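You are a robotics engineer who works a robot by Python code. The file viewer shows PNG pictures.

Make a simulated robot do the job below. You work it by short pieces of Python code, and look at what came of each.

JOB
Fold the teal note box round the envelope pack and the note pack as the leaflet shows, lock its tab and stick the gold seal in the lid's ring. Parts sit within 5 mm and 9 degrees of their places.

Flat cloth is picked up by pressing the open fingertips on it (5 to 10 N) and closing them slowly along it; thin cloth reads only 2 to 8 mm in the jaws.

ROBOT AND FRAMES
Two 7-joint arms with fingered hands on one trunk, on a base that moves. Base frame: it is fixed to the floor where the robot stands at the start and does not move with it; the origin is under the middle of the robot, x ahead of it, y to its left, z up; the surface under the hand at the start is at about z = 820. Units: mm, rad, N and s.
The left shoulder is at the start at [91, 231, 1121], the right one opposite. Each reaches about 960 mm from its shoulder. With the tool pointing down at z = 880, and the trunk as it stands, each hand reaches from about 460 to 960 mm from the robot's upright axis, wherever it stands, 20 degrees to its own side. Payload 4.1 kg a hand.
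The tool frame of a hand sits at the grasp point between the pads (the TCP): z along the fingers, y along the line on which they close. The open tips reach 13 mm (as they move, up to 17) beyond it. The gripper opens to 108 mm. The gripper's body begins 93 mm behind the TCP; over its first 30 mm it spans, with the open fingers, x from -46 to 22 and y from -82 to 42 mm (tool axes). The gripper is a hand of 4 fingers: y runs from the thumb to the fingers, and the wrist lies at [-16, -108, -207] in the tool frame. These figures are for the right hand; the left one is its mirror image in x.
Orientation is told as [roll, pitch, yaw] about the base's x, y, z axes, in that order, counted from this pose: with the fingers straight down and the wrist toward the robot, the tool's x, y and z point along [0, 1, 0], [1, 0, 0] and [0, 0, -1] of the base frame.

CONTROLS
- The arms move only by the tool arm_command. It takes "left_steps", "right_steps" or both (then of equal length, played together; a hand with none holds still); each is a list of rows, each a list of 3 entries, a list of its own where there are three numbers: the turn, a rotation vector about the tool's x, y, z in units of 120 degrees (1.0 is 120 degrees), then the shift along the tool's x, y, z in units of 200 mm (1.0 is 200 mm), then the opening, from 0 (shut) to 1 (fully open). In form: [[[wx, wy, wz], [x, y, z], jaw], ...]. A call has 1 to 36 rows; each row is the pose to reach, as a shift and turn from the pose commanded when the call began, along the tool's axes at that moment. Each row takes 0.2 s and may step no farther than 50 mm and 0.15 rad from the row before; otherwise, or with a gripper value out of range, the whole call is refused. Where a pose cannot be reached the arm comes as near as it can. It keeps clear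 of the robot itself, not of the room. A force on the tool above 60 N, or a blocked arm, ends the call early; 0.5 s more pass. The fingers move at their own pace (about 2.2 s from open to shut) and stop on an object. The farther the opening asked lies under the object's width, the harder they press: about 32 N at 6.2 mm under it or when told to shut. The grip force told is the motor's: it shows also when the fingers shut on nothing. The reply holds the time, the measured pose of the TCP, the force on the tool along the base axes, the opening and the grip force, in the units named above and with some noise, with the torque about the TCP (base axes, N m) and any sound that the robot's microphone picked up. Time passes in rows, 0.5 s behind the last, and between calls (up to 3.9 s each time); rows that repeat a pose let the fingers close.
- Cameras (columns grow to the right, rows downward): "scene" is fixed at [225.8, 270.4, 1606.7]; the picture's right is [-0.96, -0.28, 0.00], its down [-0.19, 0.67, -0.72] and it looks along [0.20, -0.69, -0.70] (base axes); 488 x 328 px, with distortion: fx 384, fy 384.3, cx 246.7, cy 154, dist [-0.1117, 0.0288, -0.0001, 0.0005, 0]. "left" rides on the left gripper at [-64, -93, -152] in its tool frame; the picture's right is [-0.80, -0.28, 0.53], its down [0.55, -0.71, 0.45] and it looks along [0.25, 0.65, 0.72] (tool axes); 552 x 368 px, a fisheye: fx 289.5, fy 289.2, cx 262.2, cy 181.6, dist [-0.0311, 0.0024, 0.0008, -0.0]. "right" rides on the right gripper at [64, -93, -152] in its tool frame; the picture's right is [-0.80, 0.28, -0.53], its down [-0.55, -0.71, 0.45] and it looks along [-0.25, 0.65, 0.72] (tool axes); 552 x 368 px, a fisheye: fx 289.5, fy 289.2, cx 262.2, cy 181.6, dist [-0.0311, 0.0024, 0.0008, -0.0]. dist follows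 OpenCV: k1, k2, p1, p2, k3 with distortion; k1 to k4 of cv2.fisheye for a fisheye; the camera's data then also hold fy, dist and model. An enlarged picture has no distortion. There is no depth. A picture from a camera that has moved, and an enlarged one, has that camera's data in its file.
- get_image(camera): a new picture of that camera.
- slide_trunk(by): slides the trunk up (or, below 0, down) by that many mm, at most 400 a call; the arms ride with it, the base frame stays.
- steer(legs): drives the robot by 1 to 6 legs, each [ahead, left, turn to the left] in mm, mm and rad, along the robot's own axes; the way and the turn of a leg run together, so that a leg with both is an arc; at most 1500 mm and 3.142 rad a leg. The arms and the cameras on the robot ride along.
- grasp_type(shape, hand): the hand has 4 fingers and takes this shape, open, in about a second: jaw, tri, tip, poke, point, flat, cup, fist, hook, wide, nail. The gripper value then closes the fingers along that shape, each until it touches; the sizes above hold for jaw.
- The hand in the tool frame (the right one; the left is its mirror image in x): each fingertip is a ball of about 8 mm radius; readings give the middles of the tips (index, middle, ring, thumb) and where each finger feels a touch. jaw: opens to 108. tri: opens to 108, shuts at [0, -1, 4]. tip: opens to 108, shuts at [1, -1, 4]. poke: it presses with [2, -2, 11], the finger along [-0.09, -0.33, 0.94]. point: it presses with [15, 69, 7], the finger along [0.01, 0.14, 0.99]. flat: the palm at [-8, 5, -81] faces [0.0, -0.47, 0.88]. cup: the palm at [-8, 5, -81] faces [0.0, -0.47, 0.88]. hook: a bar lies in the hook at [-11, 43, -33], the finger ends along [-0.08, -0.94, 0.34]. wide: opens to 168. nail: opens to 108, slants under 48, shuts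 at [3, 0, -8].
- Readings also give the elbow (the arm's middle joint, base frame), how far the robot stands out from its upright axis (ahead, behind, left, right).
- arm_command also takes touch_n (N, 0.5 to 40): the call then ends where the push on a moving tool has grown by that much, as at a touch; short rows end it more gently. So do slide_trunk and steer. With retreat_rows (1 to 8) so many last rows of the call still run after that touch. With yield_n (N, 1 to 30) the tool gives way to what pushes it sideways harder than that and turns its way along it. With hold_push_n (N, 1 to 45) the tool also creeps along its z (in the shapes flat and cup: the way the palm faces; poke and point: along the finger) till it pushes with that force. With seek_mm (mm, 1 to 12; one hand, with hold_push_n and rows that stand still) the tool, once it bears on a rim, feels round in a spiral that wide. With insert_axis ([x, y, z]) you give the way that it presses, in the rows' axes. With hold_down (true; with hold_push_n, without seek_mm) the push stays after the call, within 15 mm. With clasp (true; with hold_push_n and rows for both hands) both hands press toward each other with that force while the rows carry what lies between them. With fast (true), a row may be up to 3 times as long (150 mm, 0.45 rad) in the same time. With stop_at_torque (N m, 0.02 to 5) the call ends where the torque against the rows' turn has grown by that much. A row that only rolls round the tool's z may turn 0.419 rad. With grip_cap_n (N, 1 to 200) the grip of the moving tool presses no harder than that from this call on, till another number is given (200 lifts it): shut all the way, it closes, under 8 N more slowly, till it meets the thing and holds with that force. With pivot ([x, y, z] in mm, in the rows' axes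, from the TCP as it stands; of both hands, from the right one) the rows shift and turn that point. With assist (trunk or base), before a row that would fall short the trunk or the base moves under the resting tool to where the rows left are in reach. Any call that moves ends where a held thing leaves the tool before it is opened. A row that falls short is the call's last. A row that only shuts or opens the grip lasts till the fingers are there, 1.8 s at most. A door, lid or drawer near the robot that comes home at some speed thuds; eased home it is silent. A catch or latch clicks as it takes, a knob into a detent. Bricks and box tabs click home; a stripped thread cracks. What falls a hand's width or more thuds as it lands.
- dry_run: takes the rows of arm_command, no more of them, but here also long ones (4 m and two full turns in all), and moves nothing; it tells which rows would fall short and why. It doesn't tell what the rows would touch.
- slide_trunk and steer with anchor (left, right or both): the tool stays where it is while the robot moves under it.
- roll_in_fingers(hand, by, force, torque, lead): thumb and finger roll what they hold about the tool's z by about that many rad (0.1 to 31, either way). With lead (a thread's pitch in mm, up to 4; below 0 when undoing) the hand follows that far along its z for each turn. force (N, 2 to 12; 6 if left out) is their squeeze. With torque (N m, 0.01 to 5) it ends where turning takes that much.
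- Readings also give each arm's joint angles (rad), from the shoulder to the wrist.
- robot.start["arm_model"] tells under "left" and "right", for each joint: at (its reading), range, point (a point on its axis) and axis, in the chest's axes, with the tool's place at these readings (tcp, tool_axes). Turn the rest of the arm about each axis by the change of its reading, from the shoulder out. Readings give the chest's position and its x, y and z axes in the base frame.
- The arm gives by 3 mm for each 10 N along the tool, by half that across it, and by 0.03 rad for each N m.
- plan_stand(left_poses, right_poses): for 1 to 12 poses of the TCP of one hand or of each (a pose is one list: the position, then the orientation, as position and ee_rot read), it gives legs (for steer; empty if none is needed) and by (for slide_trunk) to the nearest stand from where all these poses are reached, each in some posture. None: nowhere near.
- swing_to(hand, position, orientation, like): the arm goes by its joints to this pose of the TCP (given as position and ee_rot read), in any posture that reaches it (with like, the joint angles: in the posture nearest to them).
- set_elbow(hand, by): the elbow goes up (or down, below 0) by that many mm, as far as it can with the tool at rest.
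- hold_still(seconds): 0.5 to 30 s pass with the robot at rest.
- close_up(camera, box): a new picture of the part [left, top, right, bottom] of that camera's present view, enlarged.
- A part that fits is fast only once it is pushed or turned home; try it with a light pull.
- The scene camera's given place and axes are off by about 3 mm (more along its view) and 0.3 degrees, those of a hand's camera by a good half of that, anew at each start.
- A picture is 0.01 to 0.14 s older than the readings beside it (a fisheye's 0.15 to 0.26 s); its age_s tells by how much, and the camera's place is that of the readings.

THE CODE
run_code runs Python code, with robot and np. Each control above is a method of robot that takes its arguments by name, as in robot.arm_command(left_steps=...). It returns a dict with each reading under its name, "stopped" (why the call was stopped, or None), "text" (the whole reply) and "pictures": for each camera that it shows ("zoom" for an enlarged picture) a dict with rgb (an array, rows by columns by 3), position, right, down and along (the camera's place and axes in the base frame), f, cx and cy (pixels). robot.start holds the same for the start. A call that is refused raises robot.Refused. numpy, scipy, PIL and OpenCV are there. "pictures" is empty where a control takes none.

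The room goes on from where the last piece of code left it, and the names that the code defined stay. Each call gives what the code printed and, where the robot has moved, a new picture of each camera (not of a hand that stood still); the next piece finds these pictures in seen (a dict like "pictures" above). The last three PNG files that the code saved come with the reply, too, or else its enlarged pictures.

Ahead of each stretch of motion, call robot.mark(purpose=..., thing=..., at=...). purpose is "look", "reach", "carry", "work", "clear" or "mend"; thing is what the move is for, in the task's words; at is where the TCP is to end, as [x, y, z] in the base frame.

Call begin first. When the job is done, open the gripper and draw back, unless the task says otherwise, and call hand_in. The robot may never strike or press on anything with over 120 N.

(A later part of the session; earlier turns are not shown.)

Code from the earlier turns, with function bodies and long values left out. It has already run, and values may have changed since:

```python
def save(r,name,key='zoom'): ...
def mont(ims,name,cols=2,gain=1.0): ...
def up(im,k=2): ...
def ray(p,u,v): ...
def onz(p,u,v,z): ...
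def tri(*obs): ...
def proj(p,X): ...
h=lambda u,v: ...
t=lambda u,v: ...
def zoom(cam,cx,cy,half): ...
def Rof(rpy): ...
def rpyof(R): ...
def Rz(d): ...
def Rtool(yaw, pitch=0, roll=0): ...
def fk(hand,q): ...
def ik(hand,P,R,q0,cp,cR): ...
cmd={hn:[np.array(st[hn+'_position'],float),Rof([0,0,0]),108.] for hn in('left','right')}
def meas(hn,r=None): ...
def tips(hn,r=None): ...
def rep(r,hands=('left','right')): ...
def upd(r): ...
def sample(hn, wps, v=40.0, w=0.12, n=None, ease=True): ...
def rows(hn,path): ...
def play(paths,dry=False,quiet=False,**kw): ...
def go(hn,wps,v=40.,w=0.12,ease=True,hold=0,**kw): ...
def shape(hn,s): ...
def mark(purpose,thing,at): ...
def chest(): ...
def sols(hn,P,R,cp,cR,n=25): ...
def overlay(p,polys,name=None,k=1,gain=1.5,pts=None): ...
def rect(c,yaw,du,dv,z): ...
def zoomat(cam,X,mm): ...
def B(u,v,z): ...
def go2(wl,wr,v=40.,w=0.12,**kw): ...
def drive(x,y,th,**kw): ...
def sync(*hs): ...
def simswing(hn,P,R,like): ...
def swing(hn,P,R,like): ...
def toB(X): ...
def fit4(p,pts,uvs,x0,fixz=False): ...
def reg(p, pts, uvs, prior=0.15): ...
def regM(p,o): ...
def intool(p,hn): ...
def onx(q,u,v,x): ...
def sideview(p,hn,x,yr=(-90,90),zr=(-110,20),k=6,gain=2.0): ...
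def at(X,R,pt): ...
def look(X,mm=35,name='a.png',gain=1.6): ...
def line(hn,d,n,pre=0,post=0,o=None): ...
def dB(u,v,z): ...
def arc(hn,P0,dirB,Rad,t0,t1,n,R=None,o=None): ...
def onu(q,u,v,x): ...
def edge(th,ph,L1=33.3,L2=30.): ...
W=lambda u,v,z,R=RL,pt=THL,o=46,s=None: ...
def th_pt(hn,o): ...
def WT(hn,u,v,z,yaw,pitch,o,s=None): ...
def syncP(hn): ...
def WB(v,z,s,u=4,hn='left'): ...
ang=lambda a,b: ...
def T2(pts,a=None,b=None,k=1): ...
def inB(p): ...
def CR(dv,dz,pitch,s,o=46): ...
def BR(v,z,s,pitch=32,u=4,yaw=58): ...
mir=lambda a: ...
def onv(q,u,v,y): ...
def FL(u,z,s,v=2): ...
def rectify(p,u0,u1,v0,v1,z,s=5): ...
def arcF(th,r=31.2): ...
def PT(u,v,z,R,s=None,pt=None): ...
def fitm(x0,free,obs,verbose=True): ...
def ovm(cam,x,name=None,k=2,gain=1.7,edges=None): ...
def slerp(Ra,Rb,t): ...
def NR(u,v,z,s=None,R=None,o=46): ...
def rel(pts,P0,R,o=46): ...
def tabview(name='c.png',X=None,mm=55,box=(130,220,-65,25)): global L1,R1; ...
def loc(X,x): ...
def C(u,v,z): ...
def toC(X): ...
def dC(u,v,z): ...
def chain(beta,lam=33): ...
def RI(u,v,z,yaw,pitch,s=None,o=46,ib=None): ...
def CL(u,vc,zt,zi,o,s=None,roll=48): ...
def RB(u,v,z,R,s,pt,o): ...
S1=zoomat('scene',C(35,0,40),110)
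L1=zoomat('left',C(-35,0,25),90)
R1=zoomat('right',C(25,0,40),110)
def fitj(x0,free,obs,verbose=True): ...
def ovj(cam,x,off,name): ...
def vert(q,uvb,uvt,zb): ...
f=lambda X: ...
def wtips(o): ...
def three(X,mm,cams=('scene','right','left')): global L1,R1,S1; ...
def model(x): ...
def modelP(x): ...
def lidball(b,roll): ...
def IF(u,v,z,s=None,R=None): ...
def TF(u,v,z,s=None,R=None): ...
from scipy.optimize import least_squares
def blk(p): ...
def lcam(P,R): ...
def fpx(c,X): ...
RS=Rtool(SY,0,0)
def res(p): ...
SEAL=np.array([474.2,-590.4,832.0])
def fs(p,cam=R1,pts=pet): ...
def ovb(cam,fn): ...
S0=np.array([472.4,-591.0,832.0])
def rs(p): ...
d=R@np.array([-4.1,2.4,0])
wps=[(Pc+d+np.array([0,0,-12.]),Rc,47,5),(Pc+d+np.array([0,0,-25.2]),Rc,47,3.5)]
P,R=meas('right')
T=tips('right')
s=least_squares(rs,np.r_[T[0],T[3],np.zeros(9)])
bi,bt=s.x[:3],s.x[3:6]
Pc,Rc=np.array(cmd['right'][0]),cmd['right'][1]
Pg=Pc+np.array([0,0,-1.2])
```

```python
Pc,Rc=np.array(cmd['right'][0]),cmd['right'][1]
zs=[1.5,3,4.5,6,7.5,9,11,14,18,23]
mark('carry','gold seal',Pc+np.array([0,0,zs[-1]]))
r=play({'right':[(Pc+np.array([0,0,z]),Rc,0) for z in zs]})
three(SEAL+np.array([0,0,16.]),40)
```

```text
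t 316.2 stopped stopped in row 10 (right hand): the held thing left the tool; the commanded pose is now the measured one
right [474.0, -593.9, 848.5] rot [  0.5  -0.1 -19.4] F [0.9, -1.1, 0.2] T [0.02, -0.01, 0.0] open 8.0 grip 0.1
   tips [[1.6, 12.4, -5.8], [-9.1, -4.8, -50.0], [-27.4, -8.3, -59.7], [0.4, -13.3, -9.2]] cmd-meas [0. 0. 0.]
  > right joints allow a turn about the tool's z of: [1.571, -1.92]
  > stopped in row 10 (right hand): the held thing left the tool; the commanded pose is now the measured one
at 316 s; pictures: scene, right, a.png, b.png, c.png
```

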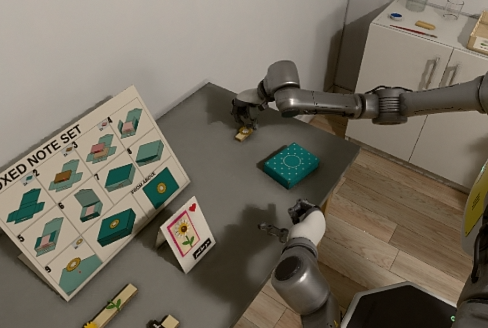

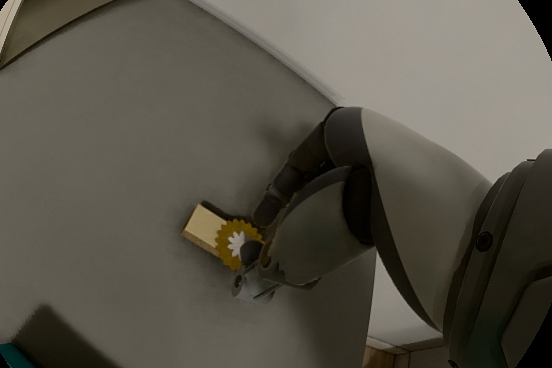

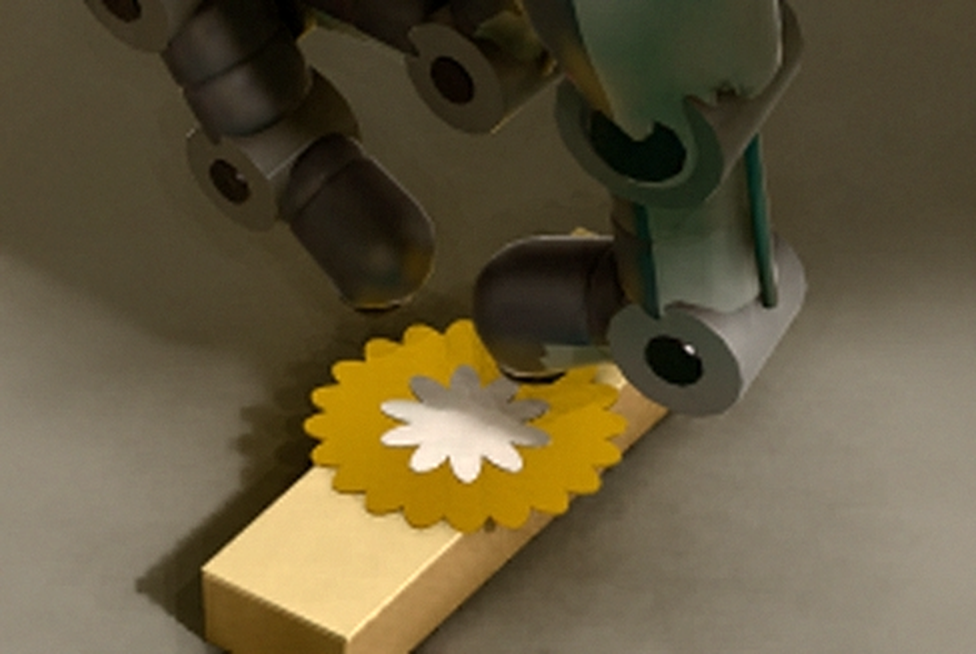

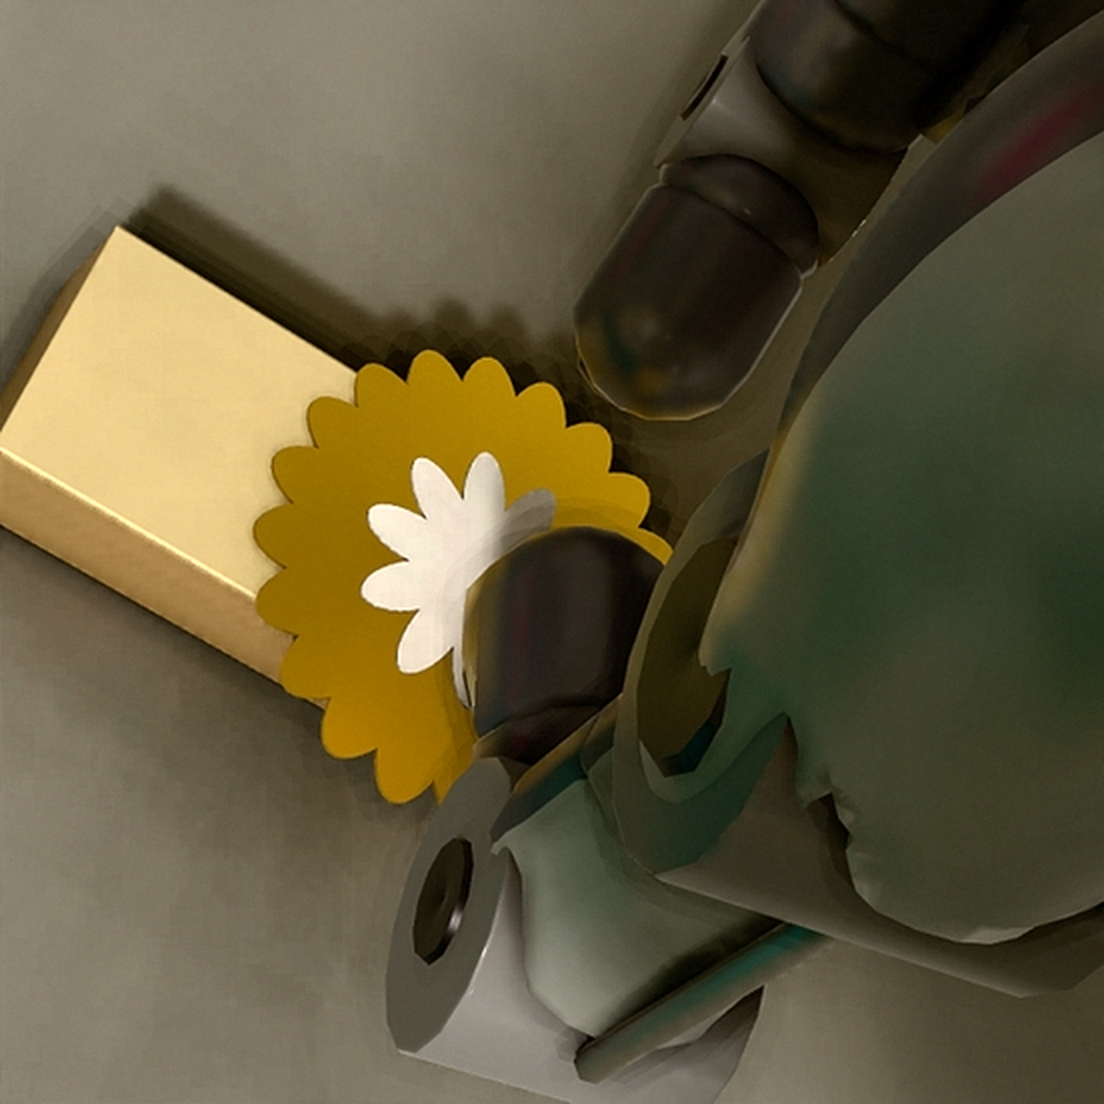

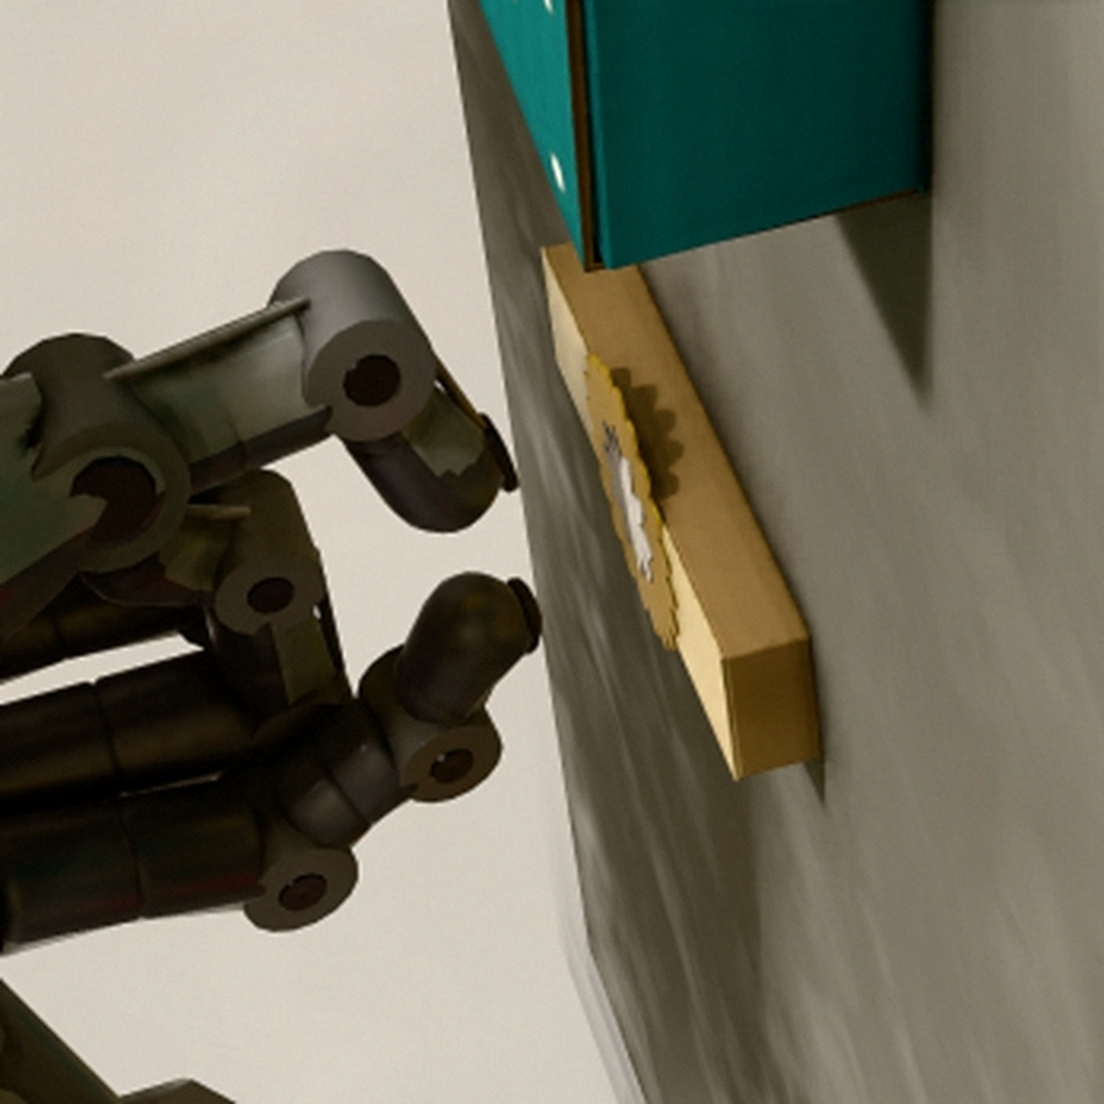

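```python
mark('mend','gold seal',SEAL+np.array([0,0,22.]))
shape('right','tri')
syncP('right')
Pc,Rc=np.array(cmd['right'][0]),cmd['right'][1]
Pn=np.array([473.4,-591.3,Pc[2]+1])
r=play({'right':[((Pc+Pn)/2,Rc,70),(Pn,Rc,50),(Pn,Rc,50)]})
three(SEAL+np.array([0,0,14.]),45)
```

```text
t 319.0 stopped None
right [472.1, -591.9, 850.6] rot [  0.5  -0.1 -19.4] F [0.4, -0.2, -0.1] T [0.02, -0.04, -0.02] open 48.4 grip 0.0
   tips [[9.2, 33.6, 3.7], [-9.3, 31.2, 3.7], [-27.4, -8.3, -59.7], [-3.1, -30.6, 2.6]] cmd-meas [ 1.3  0.6 -1.2]
  > right joints allow a turn about the tool's z of: [1.745, -1.92]
at 319 s; pictures: scene, right, a.png, b.png, c.png
```

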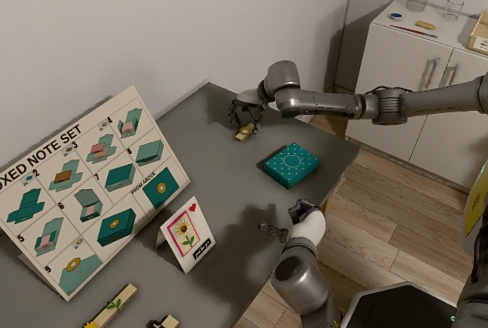

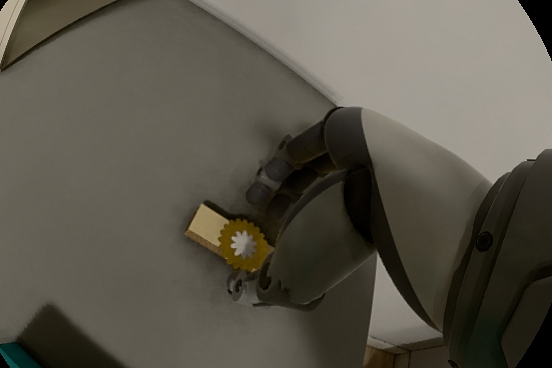

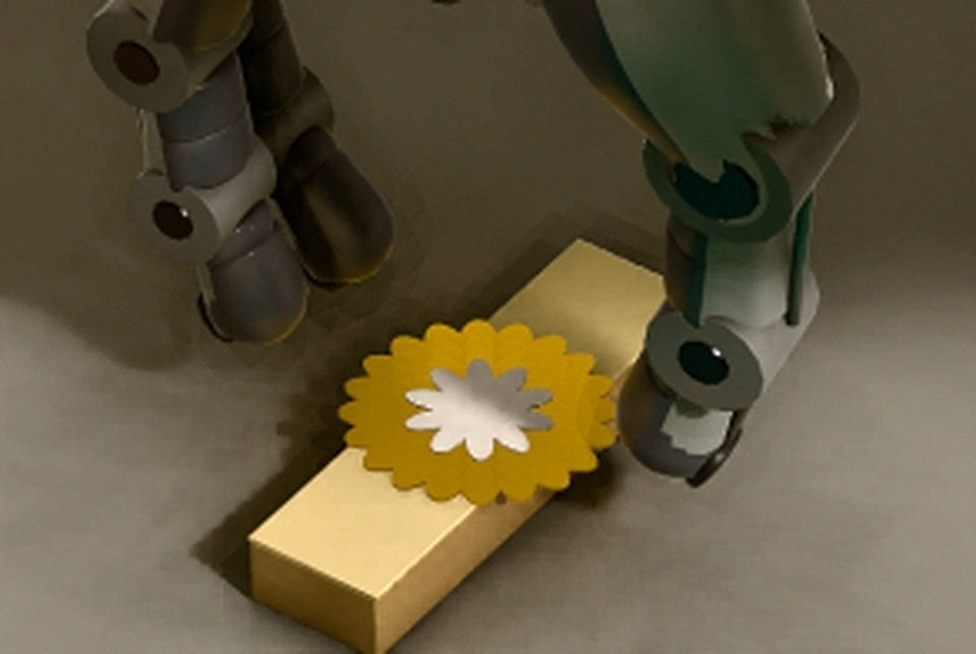

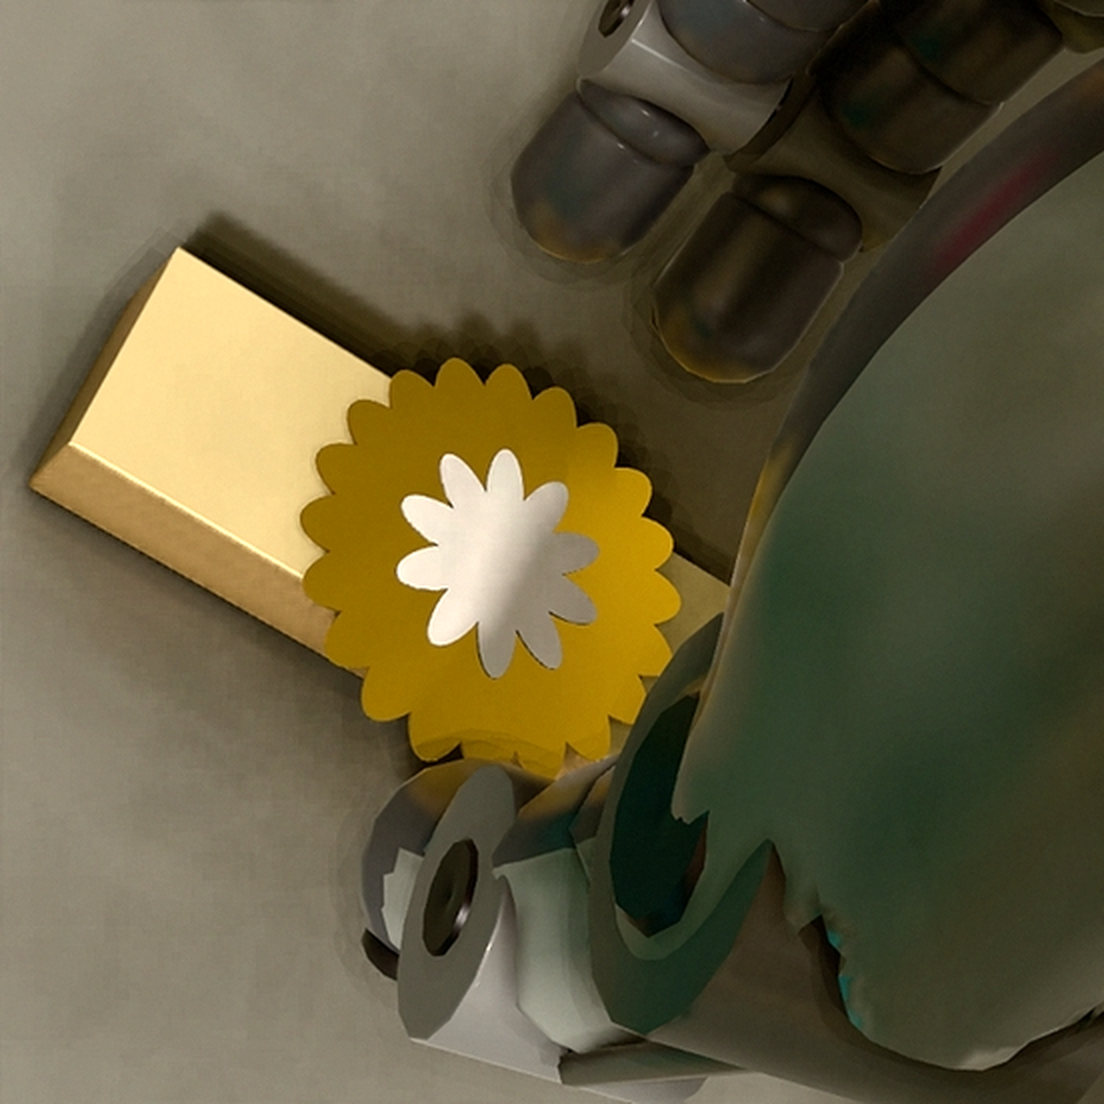

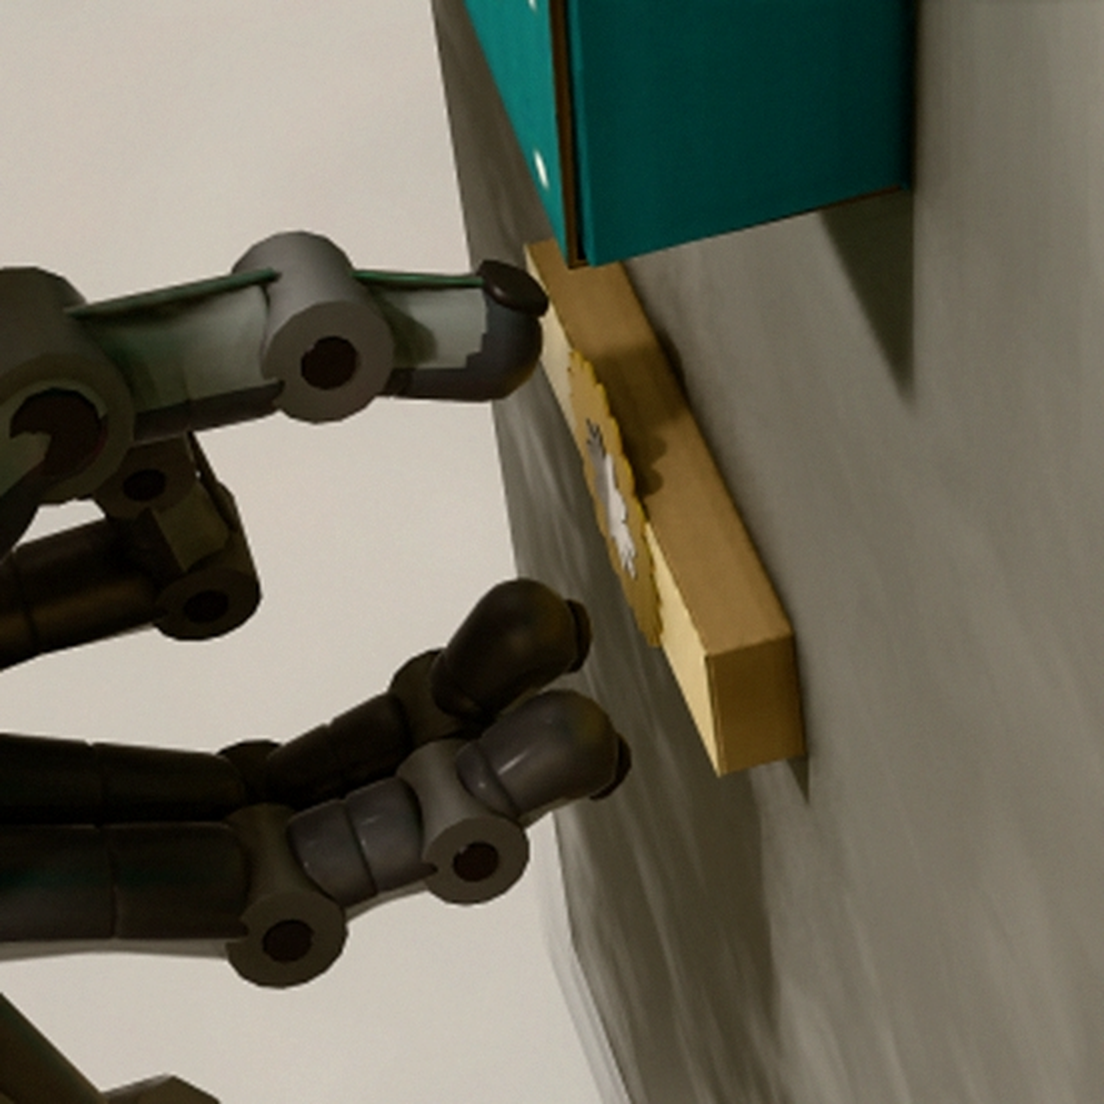

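```python
def balls(ob,S0=S0,names='imt'):
    P,R=meas('right'); T=tips('right')
    def rs(p):
        X={'s':S0,'i':p[:3],'m':p[3:6],'t':p[6:9]}; r=[]
        for k,(cam,o) in enumerate(ob):
            off=p[9+3*k:12+3*k]
            for n,uv in o.items():
                Y=X[n]+off; d=np.linalg.norm(Y-np.array(cam['position']))
                r+=list((np.array(proj(cam,Y)).ravel()-np.array(h(*uv)))*d/cam['f'])
        r+=list((p[9:12]-[3,0,-1.5])*0.1)+list((p[12:15]-[0,0,2.6])*0.3)+list((p[15:18]-[0,0,3])*0.1)
        return r
    s=least_squares(rs,np.r_[T[0],T[1],T[3],np.zeros(9)]); X=s.x.reshape(6,3)
    print('offs',np.round(X[3:],1).tolist(),'rms',np.round(np.std(s.fun),2))
    for n,b in zip('imt',X[:3]): print(n,'rel seal',np.round(RS.T@(b-S0),1),'in tool',np.round(R.T@(b-P),1))
    return X[:3]
bb=balls([(S1,{'s':(479,411),'i':(255,293),'m':(342,232),'t':(672,424)}),(R1,{'s':(498,563),'i':(588,185),'m':(730,305),'t':(457,856)}),(L1,{'s':(611,498),'i':(565,744),'m':(525,631),'t':(487,345)})])
```

```text
offs [[3.8, 1.2, -0.7], [0.8, 0.5, 2.3], [0.5, -1.4, 3.1]] rms 0.16
i rel seal [ 10.   32.2 -12.9] in tool [10.7 32.3  5.9]
m rel seal [ -8.3  29.9 -12.7] in tool [-7.6 29.8  5.9]
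t rel seal [ -0.6 -31.8 -13.6] in tool [  0.5 -31.8   4.9]
at 319 s; pictures: none, as the robot has not moved
```

```python
Pc,Rc=np.array(cmd['right'][0]),cmd['right'][1]
d=RS@np.array([-0.5,0,0])
wps=[(Pc+d+np.array([0,0,-14.2]),Rc,50,3.6)]
mark('reach','gold seal',wps[-1][0])
r=go('right',wps,touch_n=3)
three(SEAL+np.array([0,0,2.]),40)
```

```text
t 320.5 stopped None
right [470.8, -594.0, 835.1] rot [  0.5  -0.1 -19.4] F [0.0, -0.3, -0.2] T [0.01, 0.03, -0.04] open 49.8 grip 0.2
   tips [[9.2, 33.6, 3.7], [-8.4, 31.5, 4.6], [-26.7, -7.1, -58.8], [-3.2, -32.9, 2.9]] cmd-meas [2.4 2.2 0.1]
  > right joints allow a turn about the tool's z of: [1.571, -1.92]
at 320 s; pictures: scene, right, a.png, b.png, c.png
```

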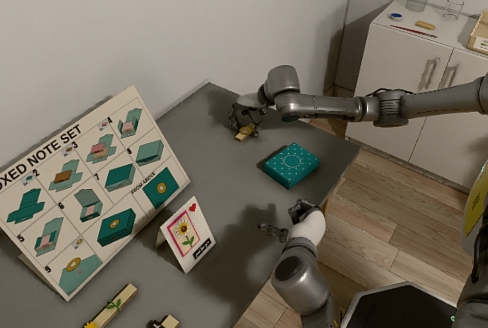

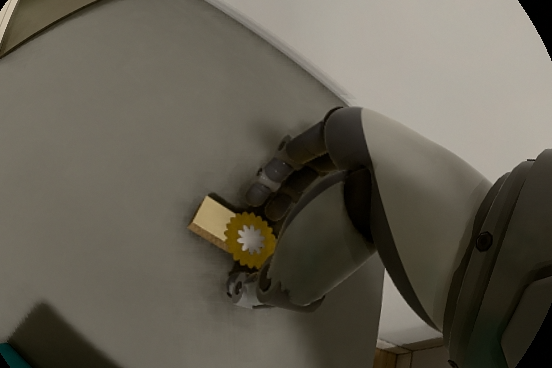

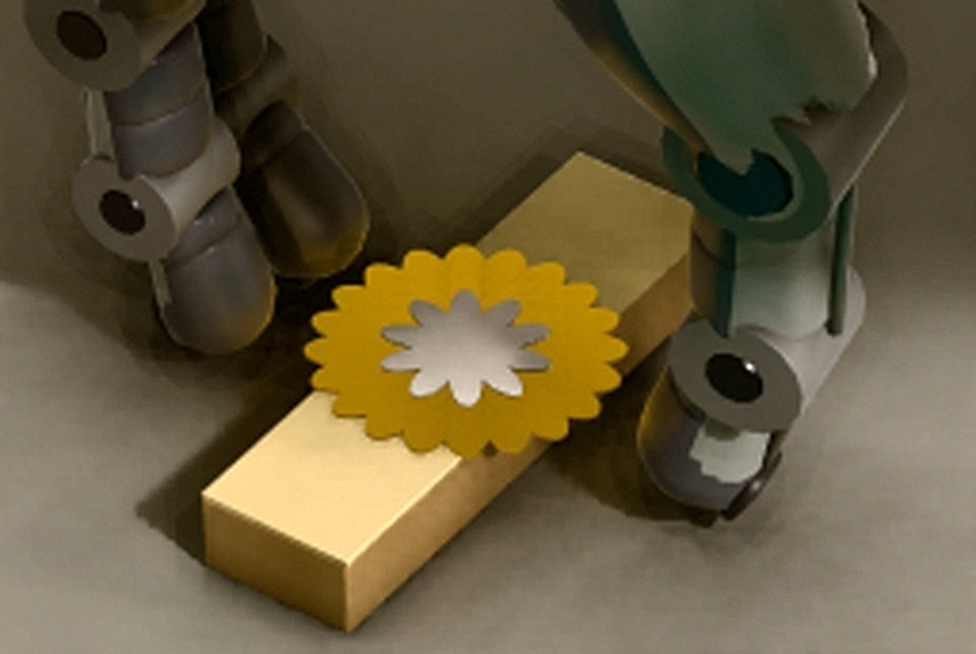

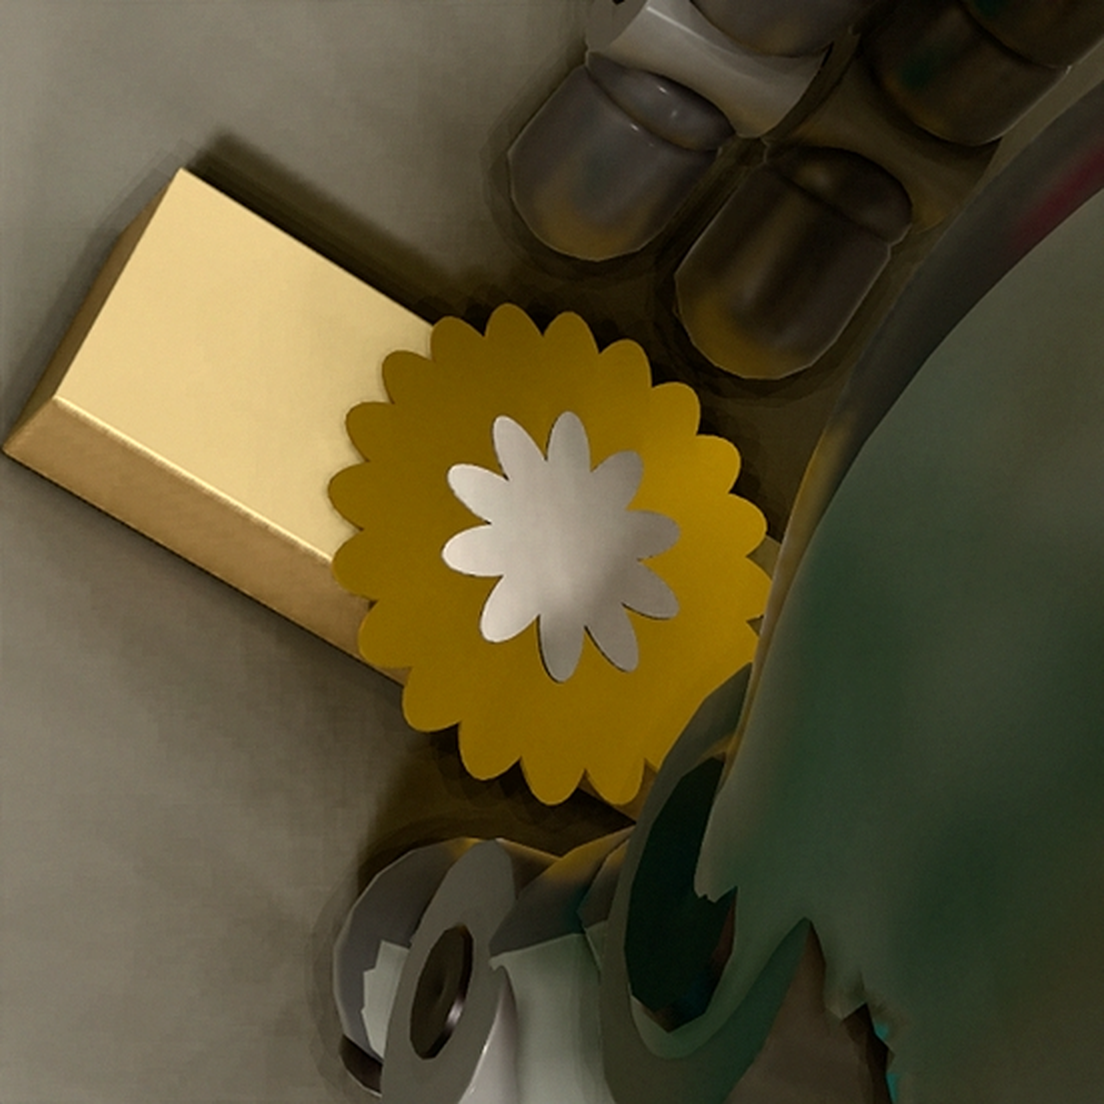

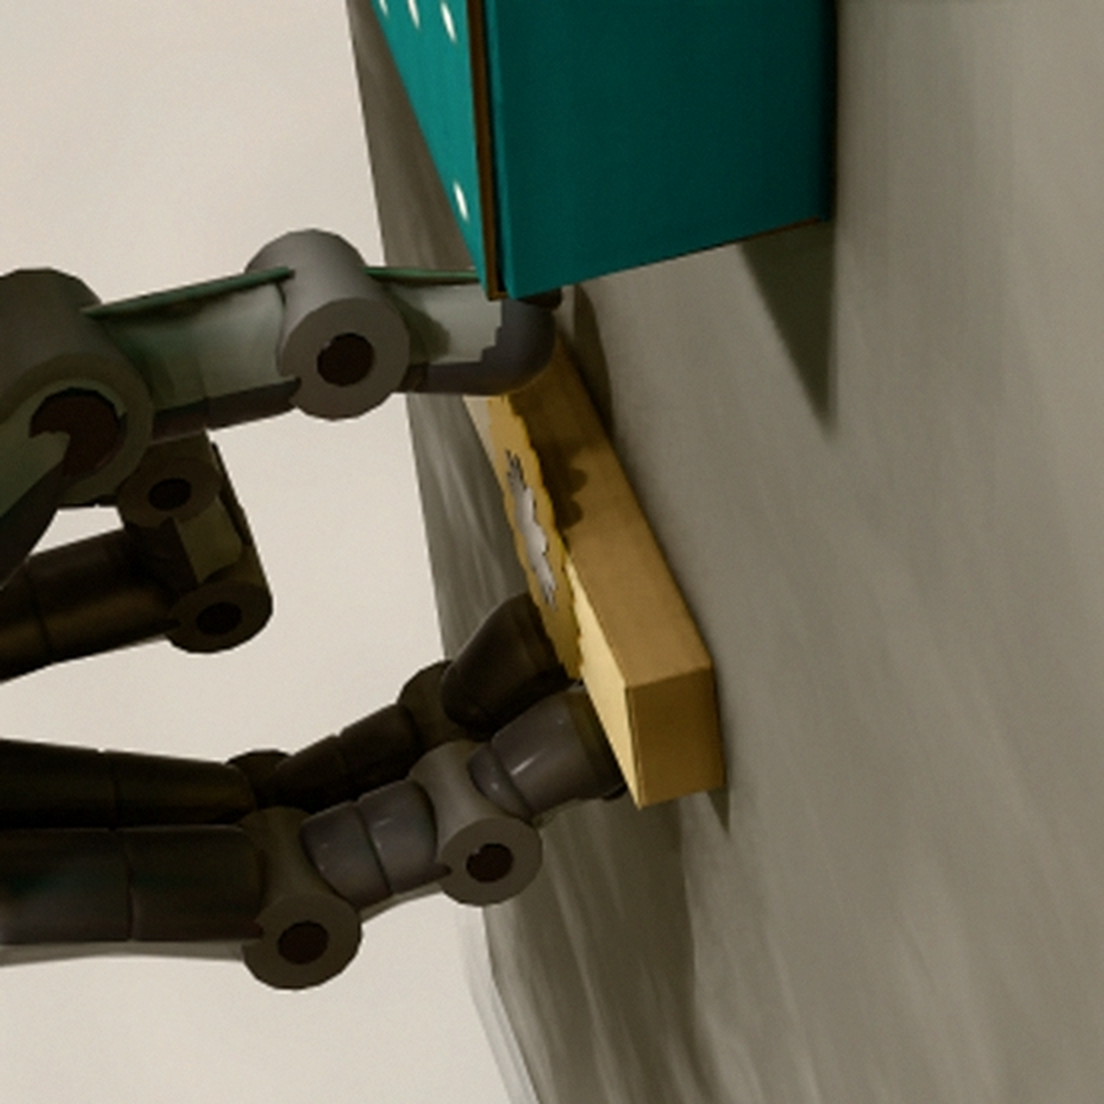

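```python
Pc,Rc=np.array(cmd['right'][0]),cmd['right'][1]
mark('reach','gold seal',Pc)
r=play({'right':[(Pc,Rc,0),(Pc,Rc,0)]},grip_cap_n=3)
three(SEAL+np.array([0,0,2.]),40)
```

```text
t 322.0 stopped None
right [471.1, -594.1, 834.9] rot [  0.5  -0.1 -19.4] F [1.3, -1.3, -0.1] T [0.01, -0.01, 0.0] open 36.5 grip 3.3
   tips [[10.1, 25.6, 3.3], [-9.1, 23.8, 3.6], [-27.6, -7.0, -65.3], [-1.9, -25.4, 3.0]] cmd-meas [2.1 2.3 0.3]
  > left_mean force: [0.01, -0.06, 0.17]
  > right_mean force: [0.36, -0.48, -0.09]
  > right_touch: [[7.2, 18.7, 2.7], [-5.9, 19.2, 3.9], -, [0.1, -19.2, 2.6]]
  > right joints allow a turn about the tool's z of: [1.571, -1.92]
at 322 s; pictures: scene, right, a.png, b.png, c.png
```

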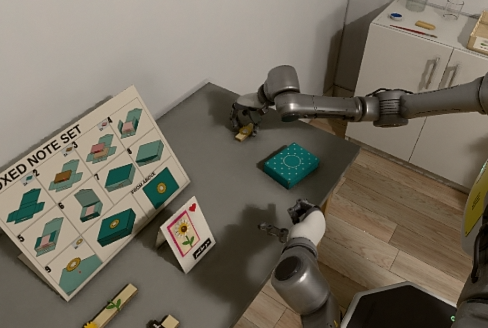

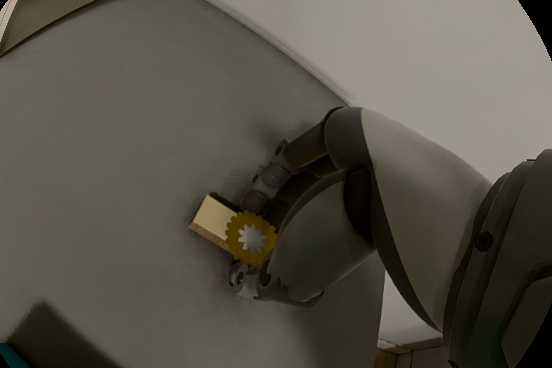

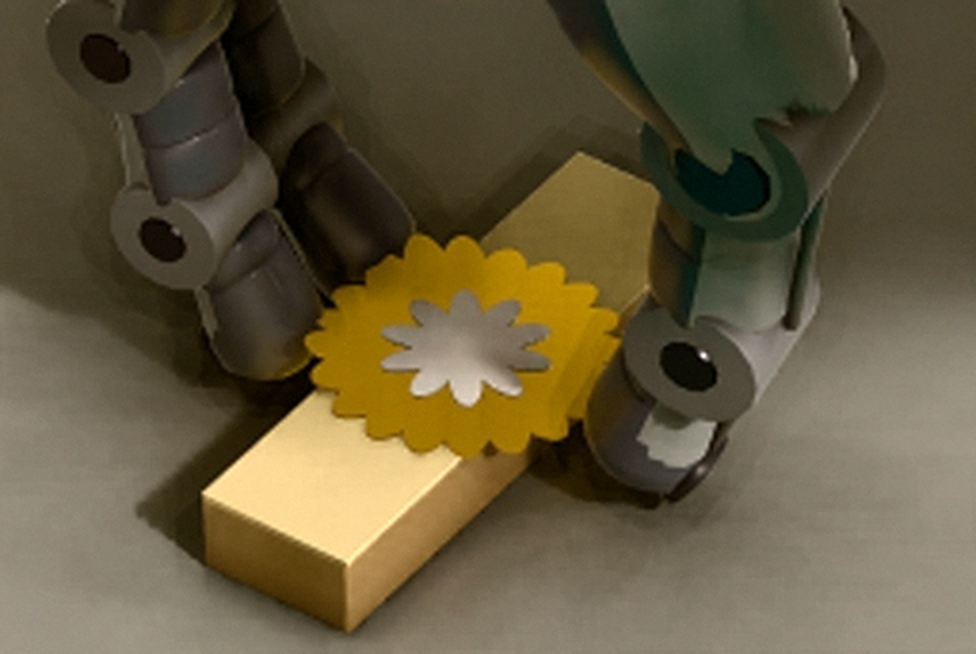

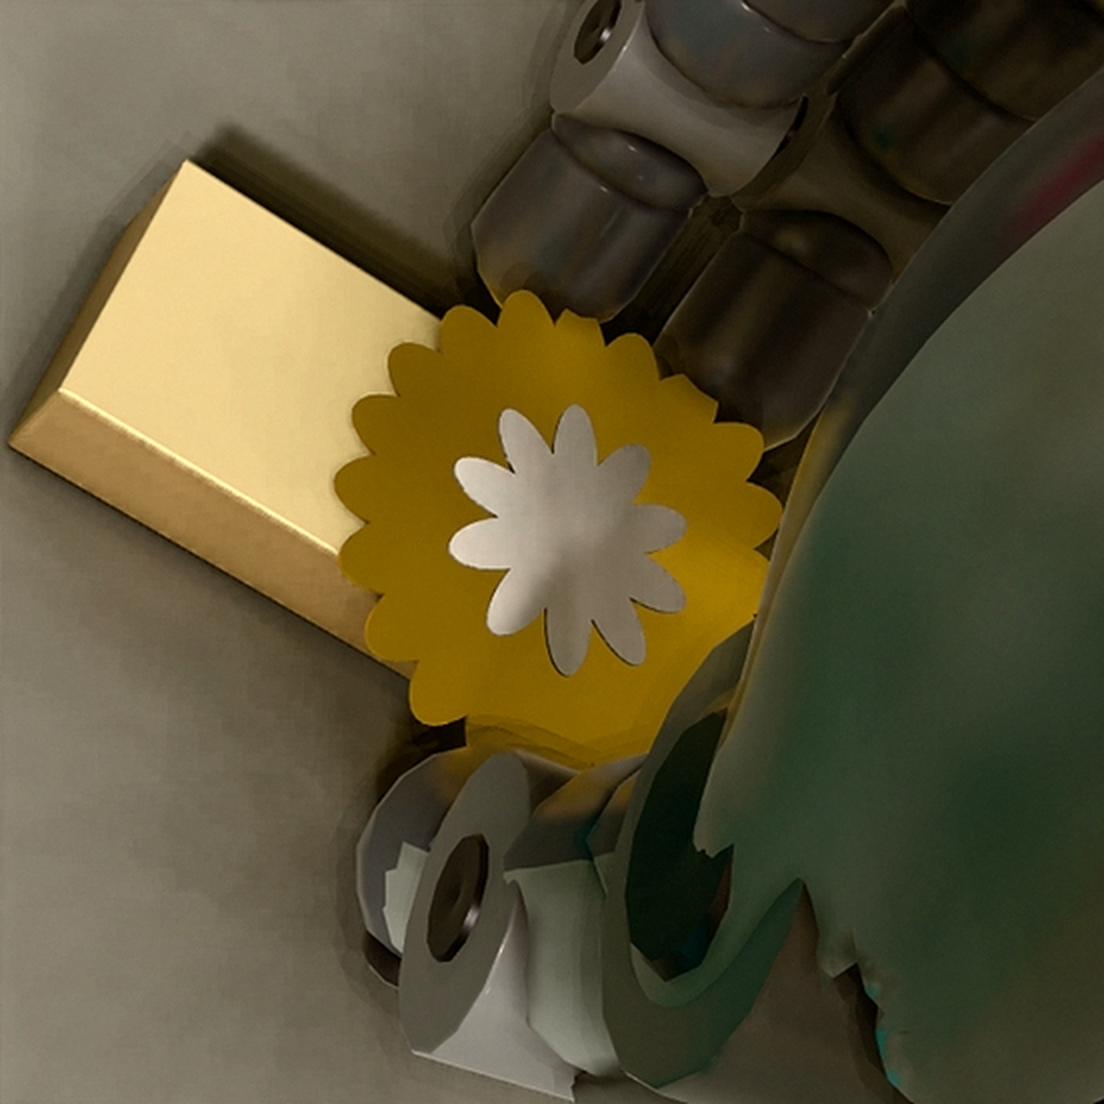

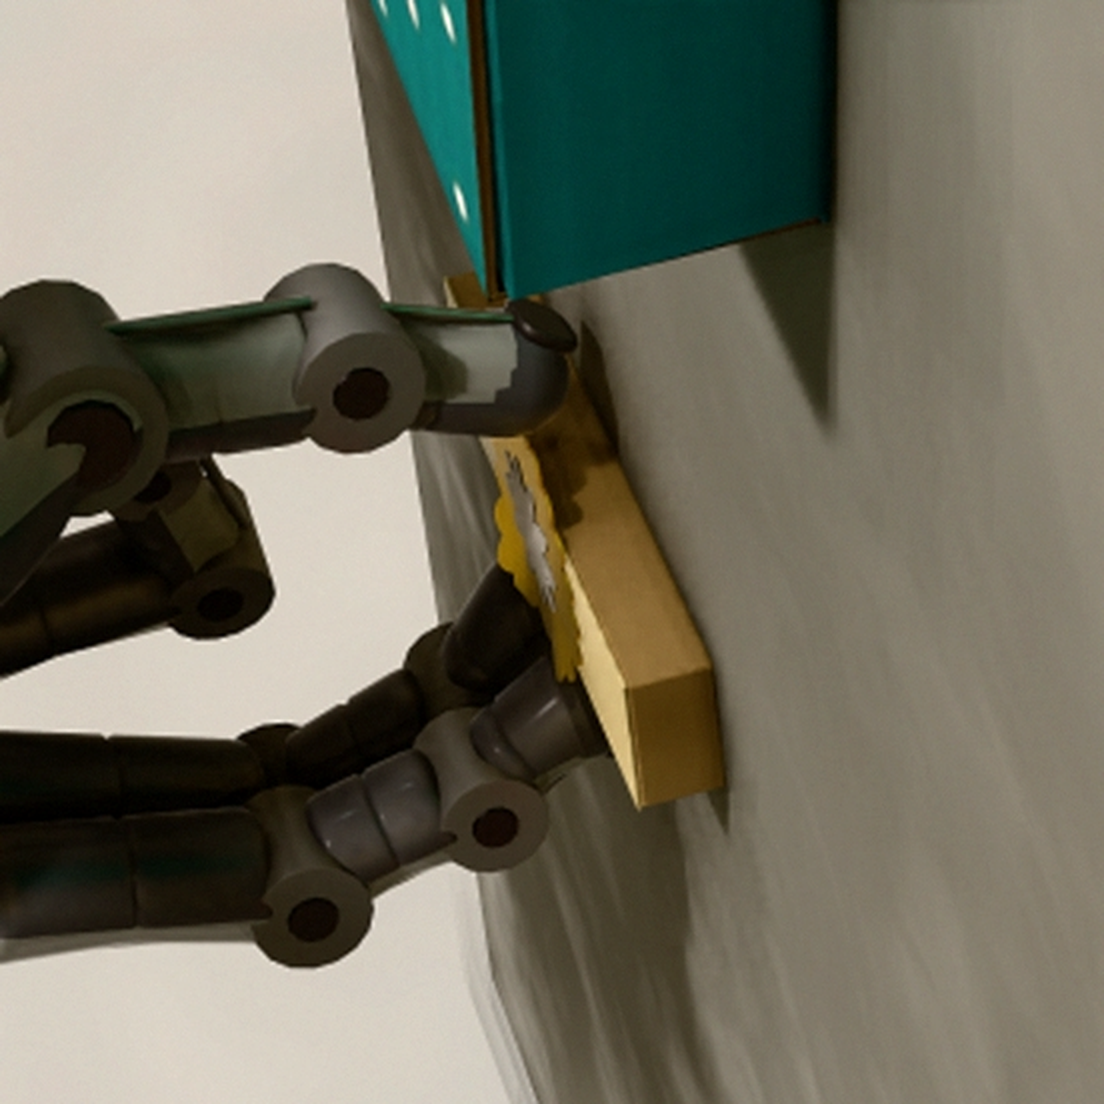

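```python
three(SEAL+np.array([0,0,1.]),24)
```

```text
at 322 s; pictures: a.png, b.png, c.png
```

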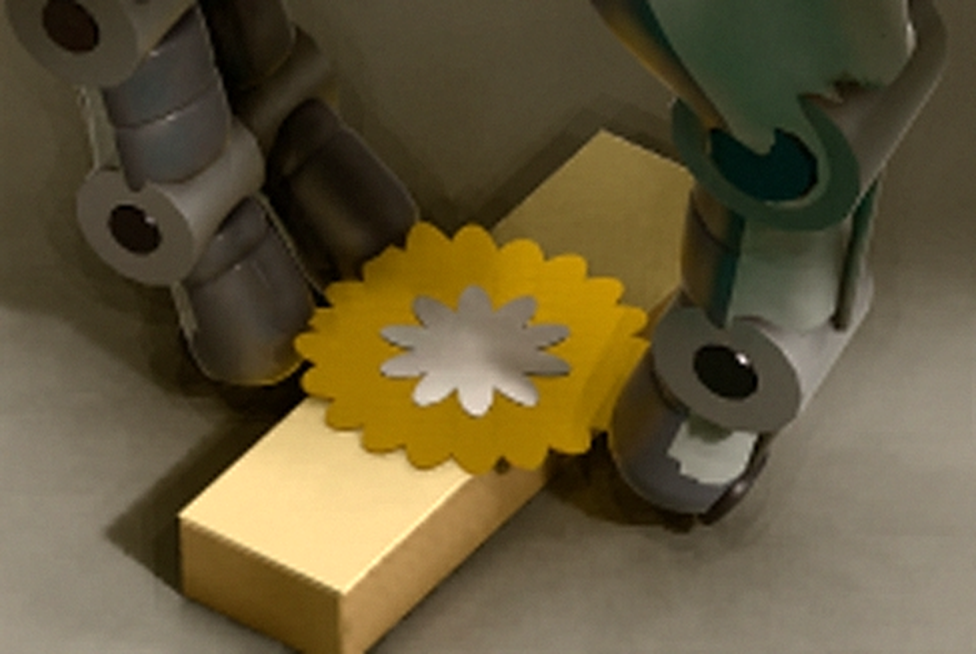

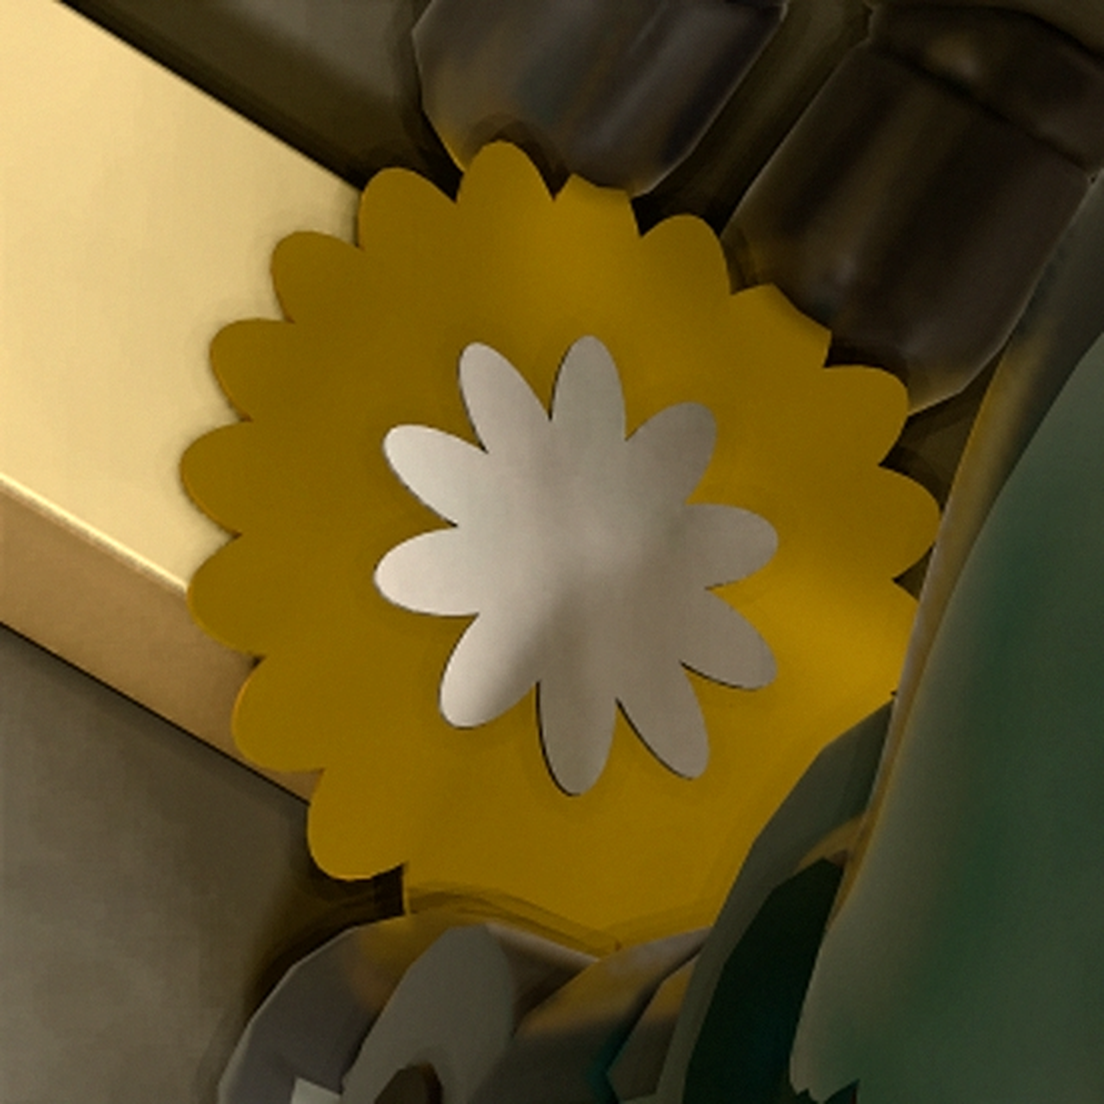

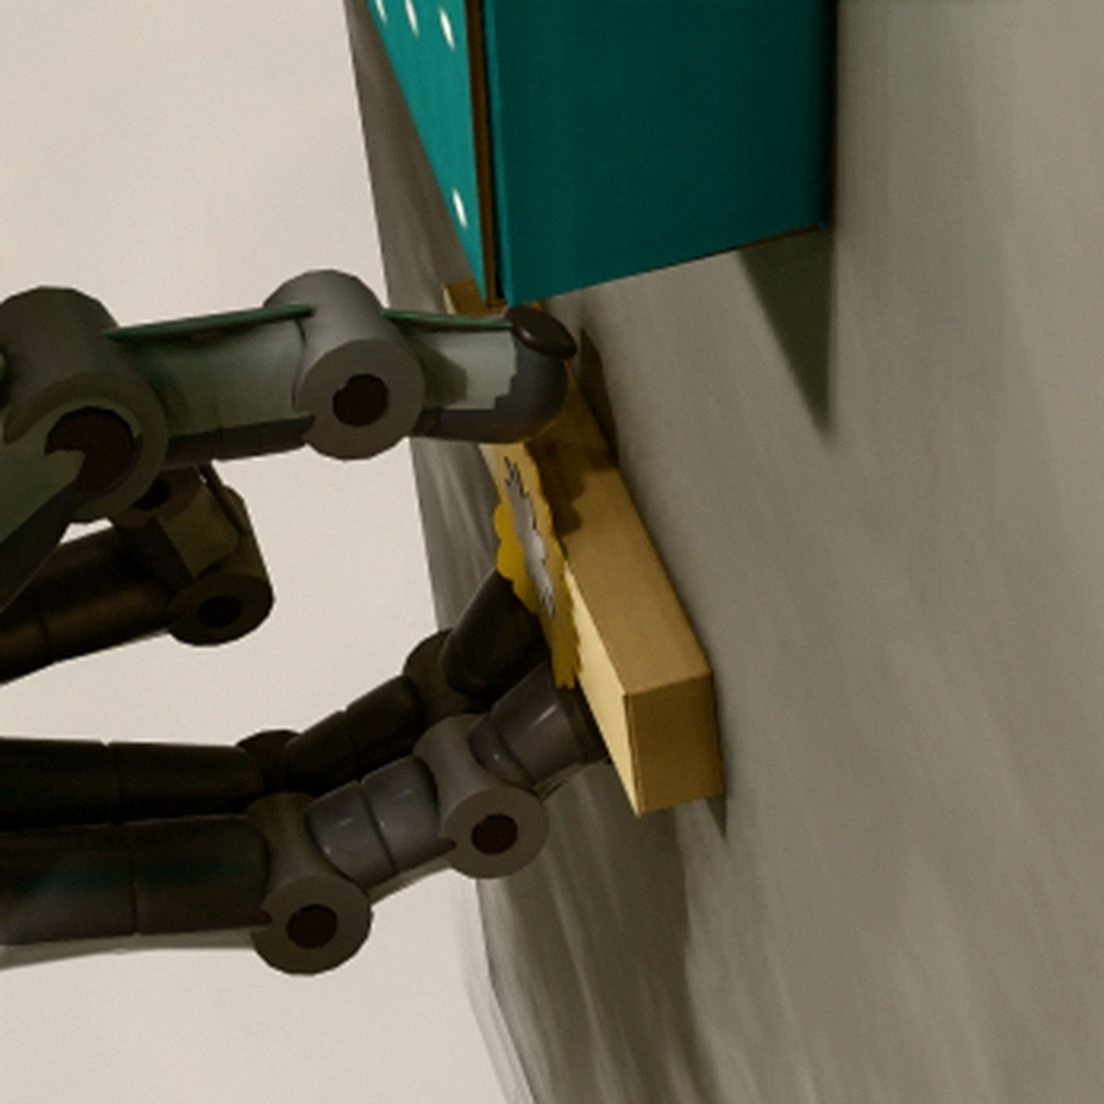

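```python
Pc,Rc=np.array(cmd['right'][0]),cmd['right'][1]
zs=[1.5,3.5,6,9,12]
mark('carry','gold seal',Pc+np.array([0,0,zs[-1]]))
r=play({'right':[(Pc+np.array([0,0,z]),Rc,0) for z in zs]})
three(SEAL+np.array([0,0,10.]),32)
```

```text
t 323.5 stopped None
right [471.4, -592.5, 847.8] rot [  0.5  -0.1 -19.4] F [-0.1, 0.9, -0.1] T [-0.01, -0.01, 0.01] open 23.9 grip 0.1
   tips [[9.2, 19.3, 4.6], [-8.9, 18.2, 3.7], [-26.5, -6.9, -60.2], [-1.1, -21.2, 2.9]] cmd-meas [ 1.8  0.7 -0.6]
  > right joints allow a turn about the tool's z of: [1.745, -1.92]
at 323 s; pictures: scene, right, a.png, b.png, c.png
```

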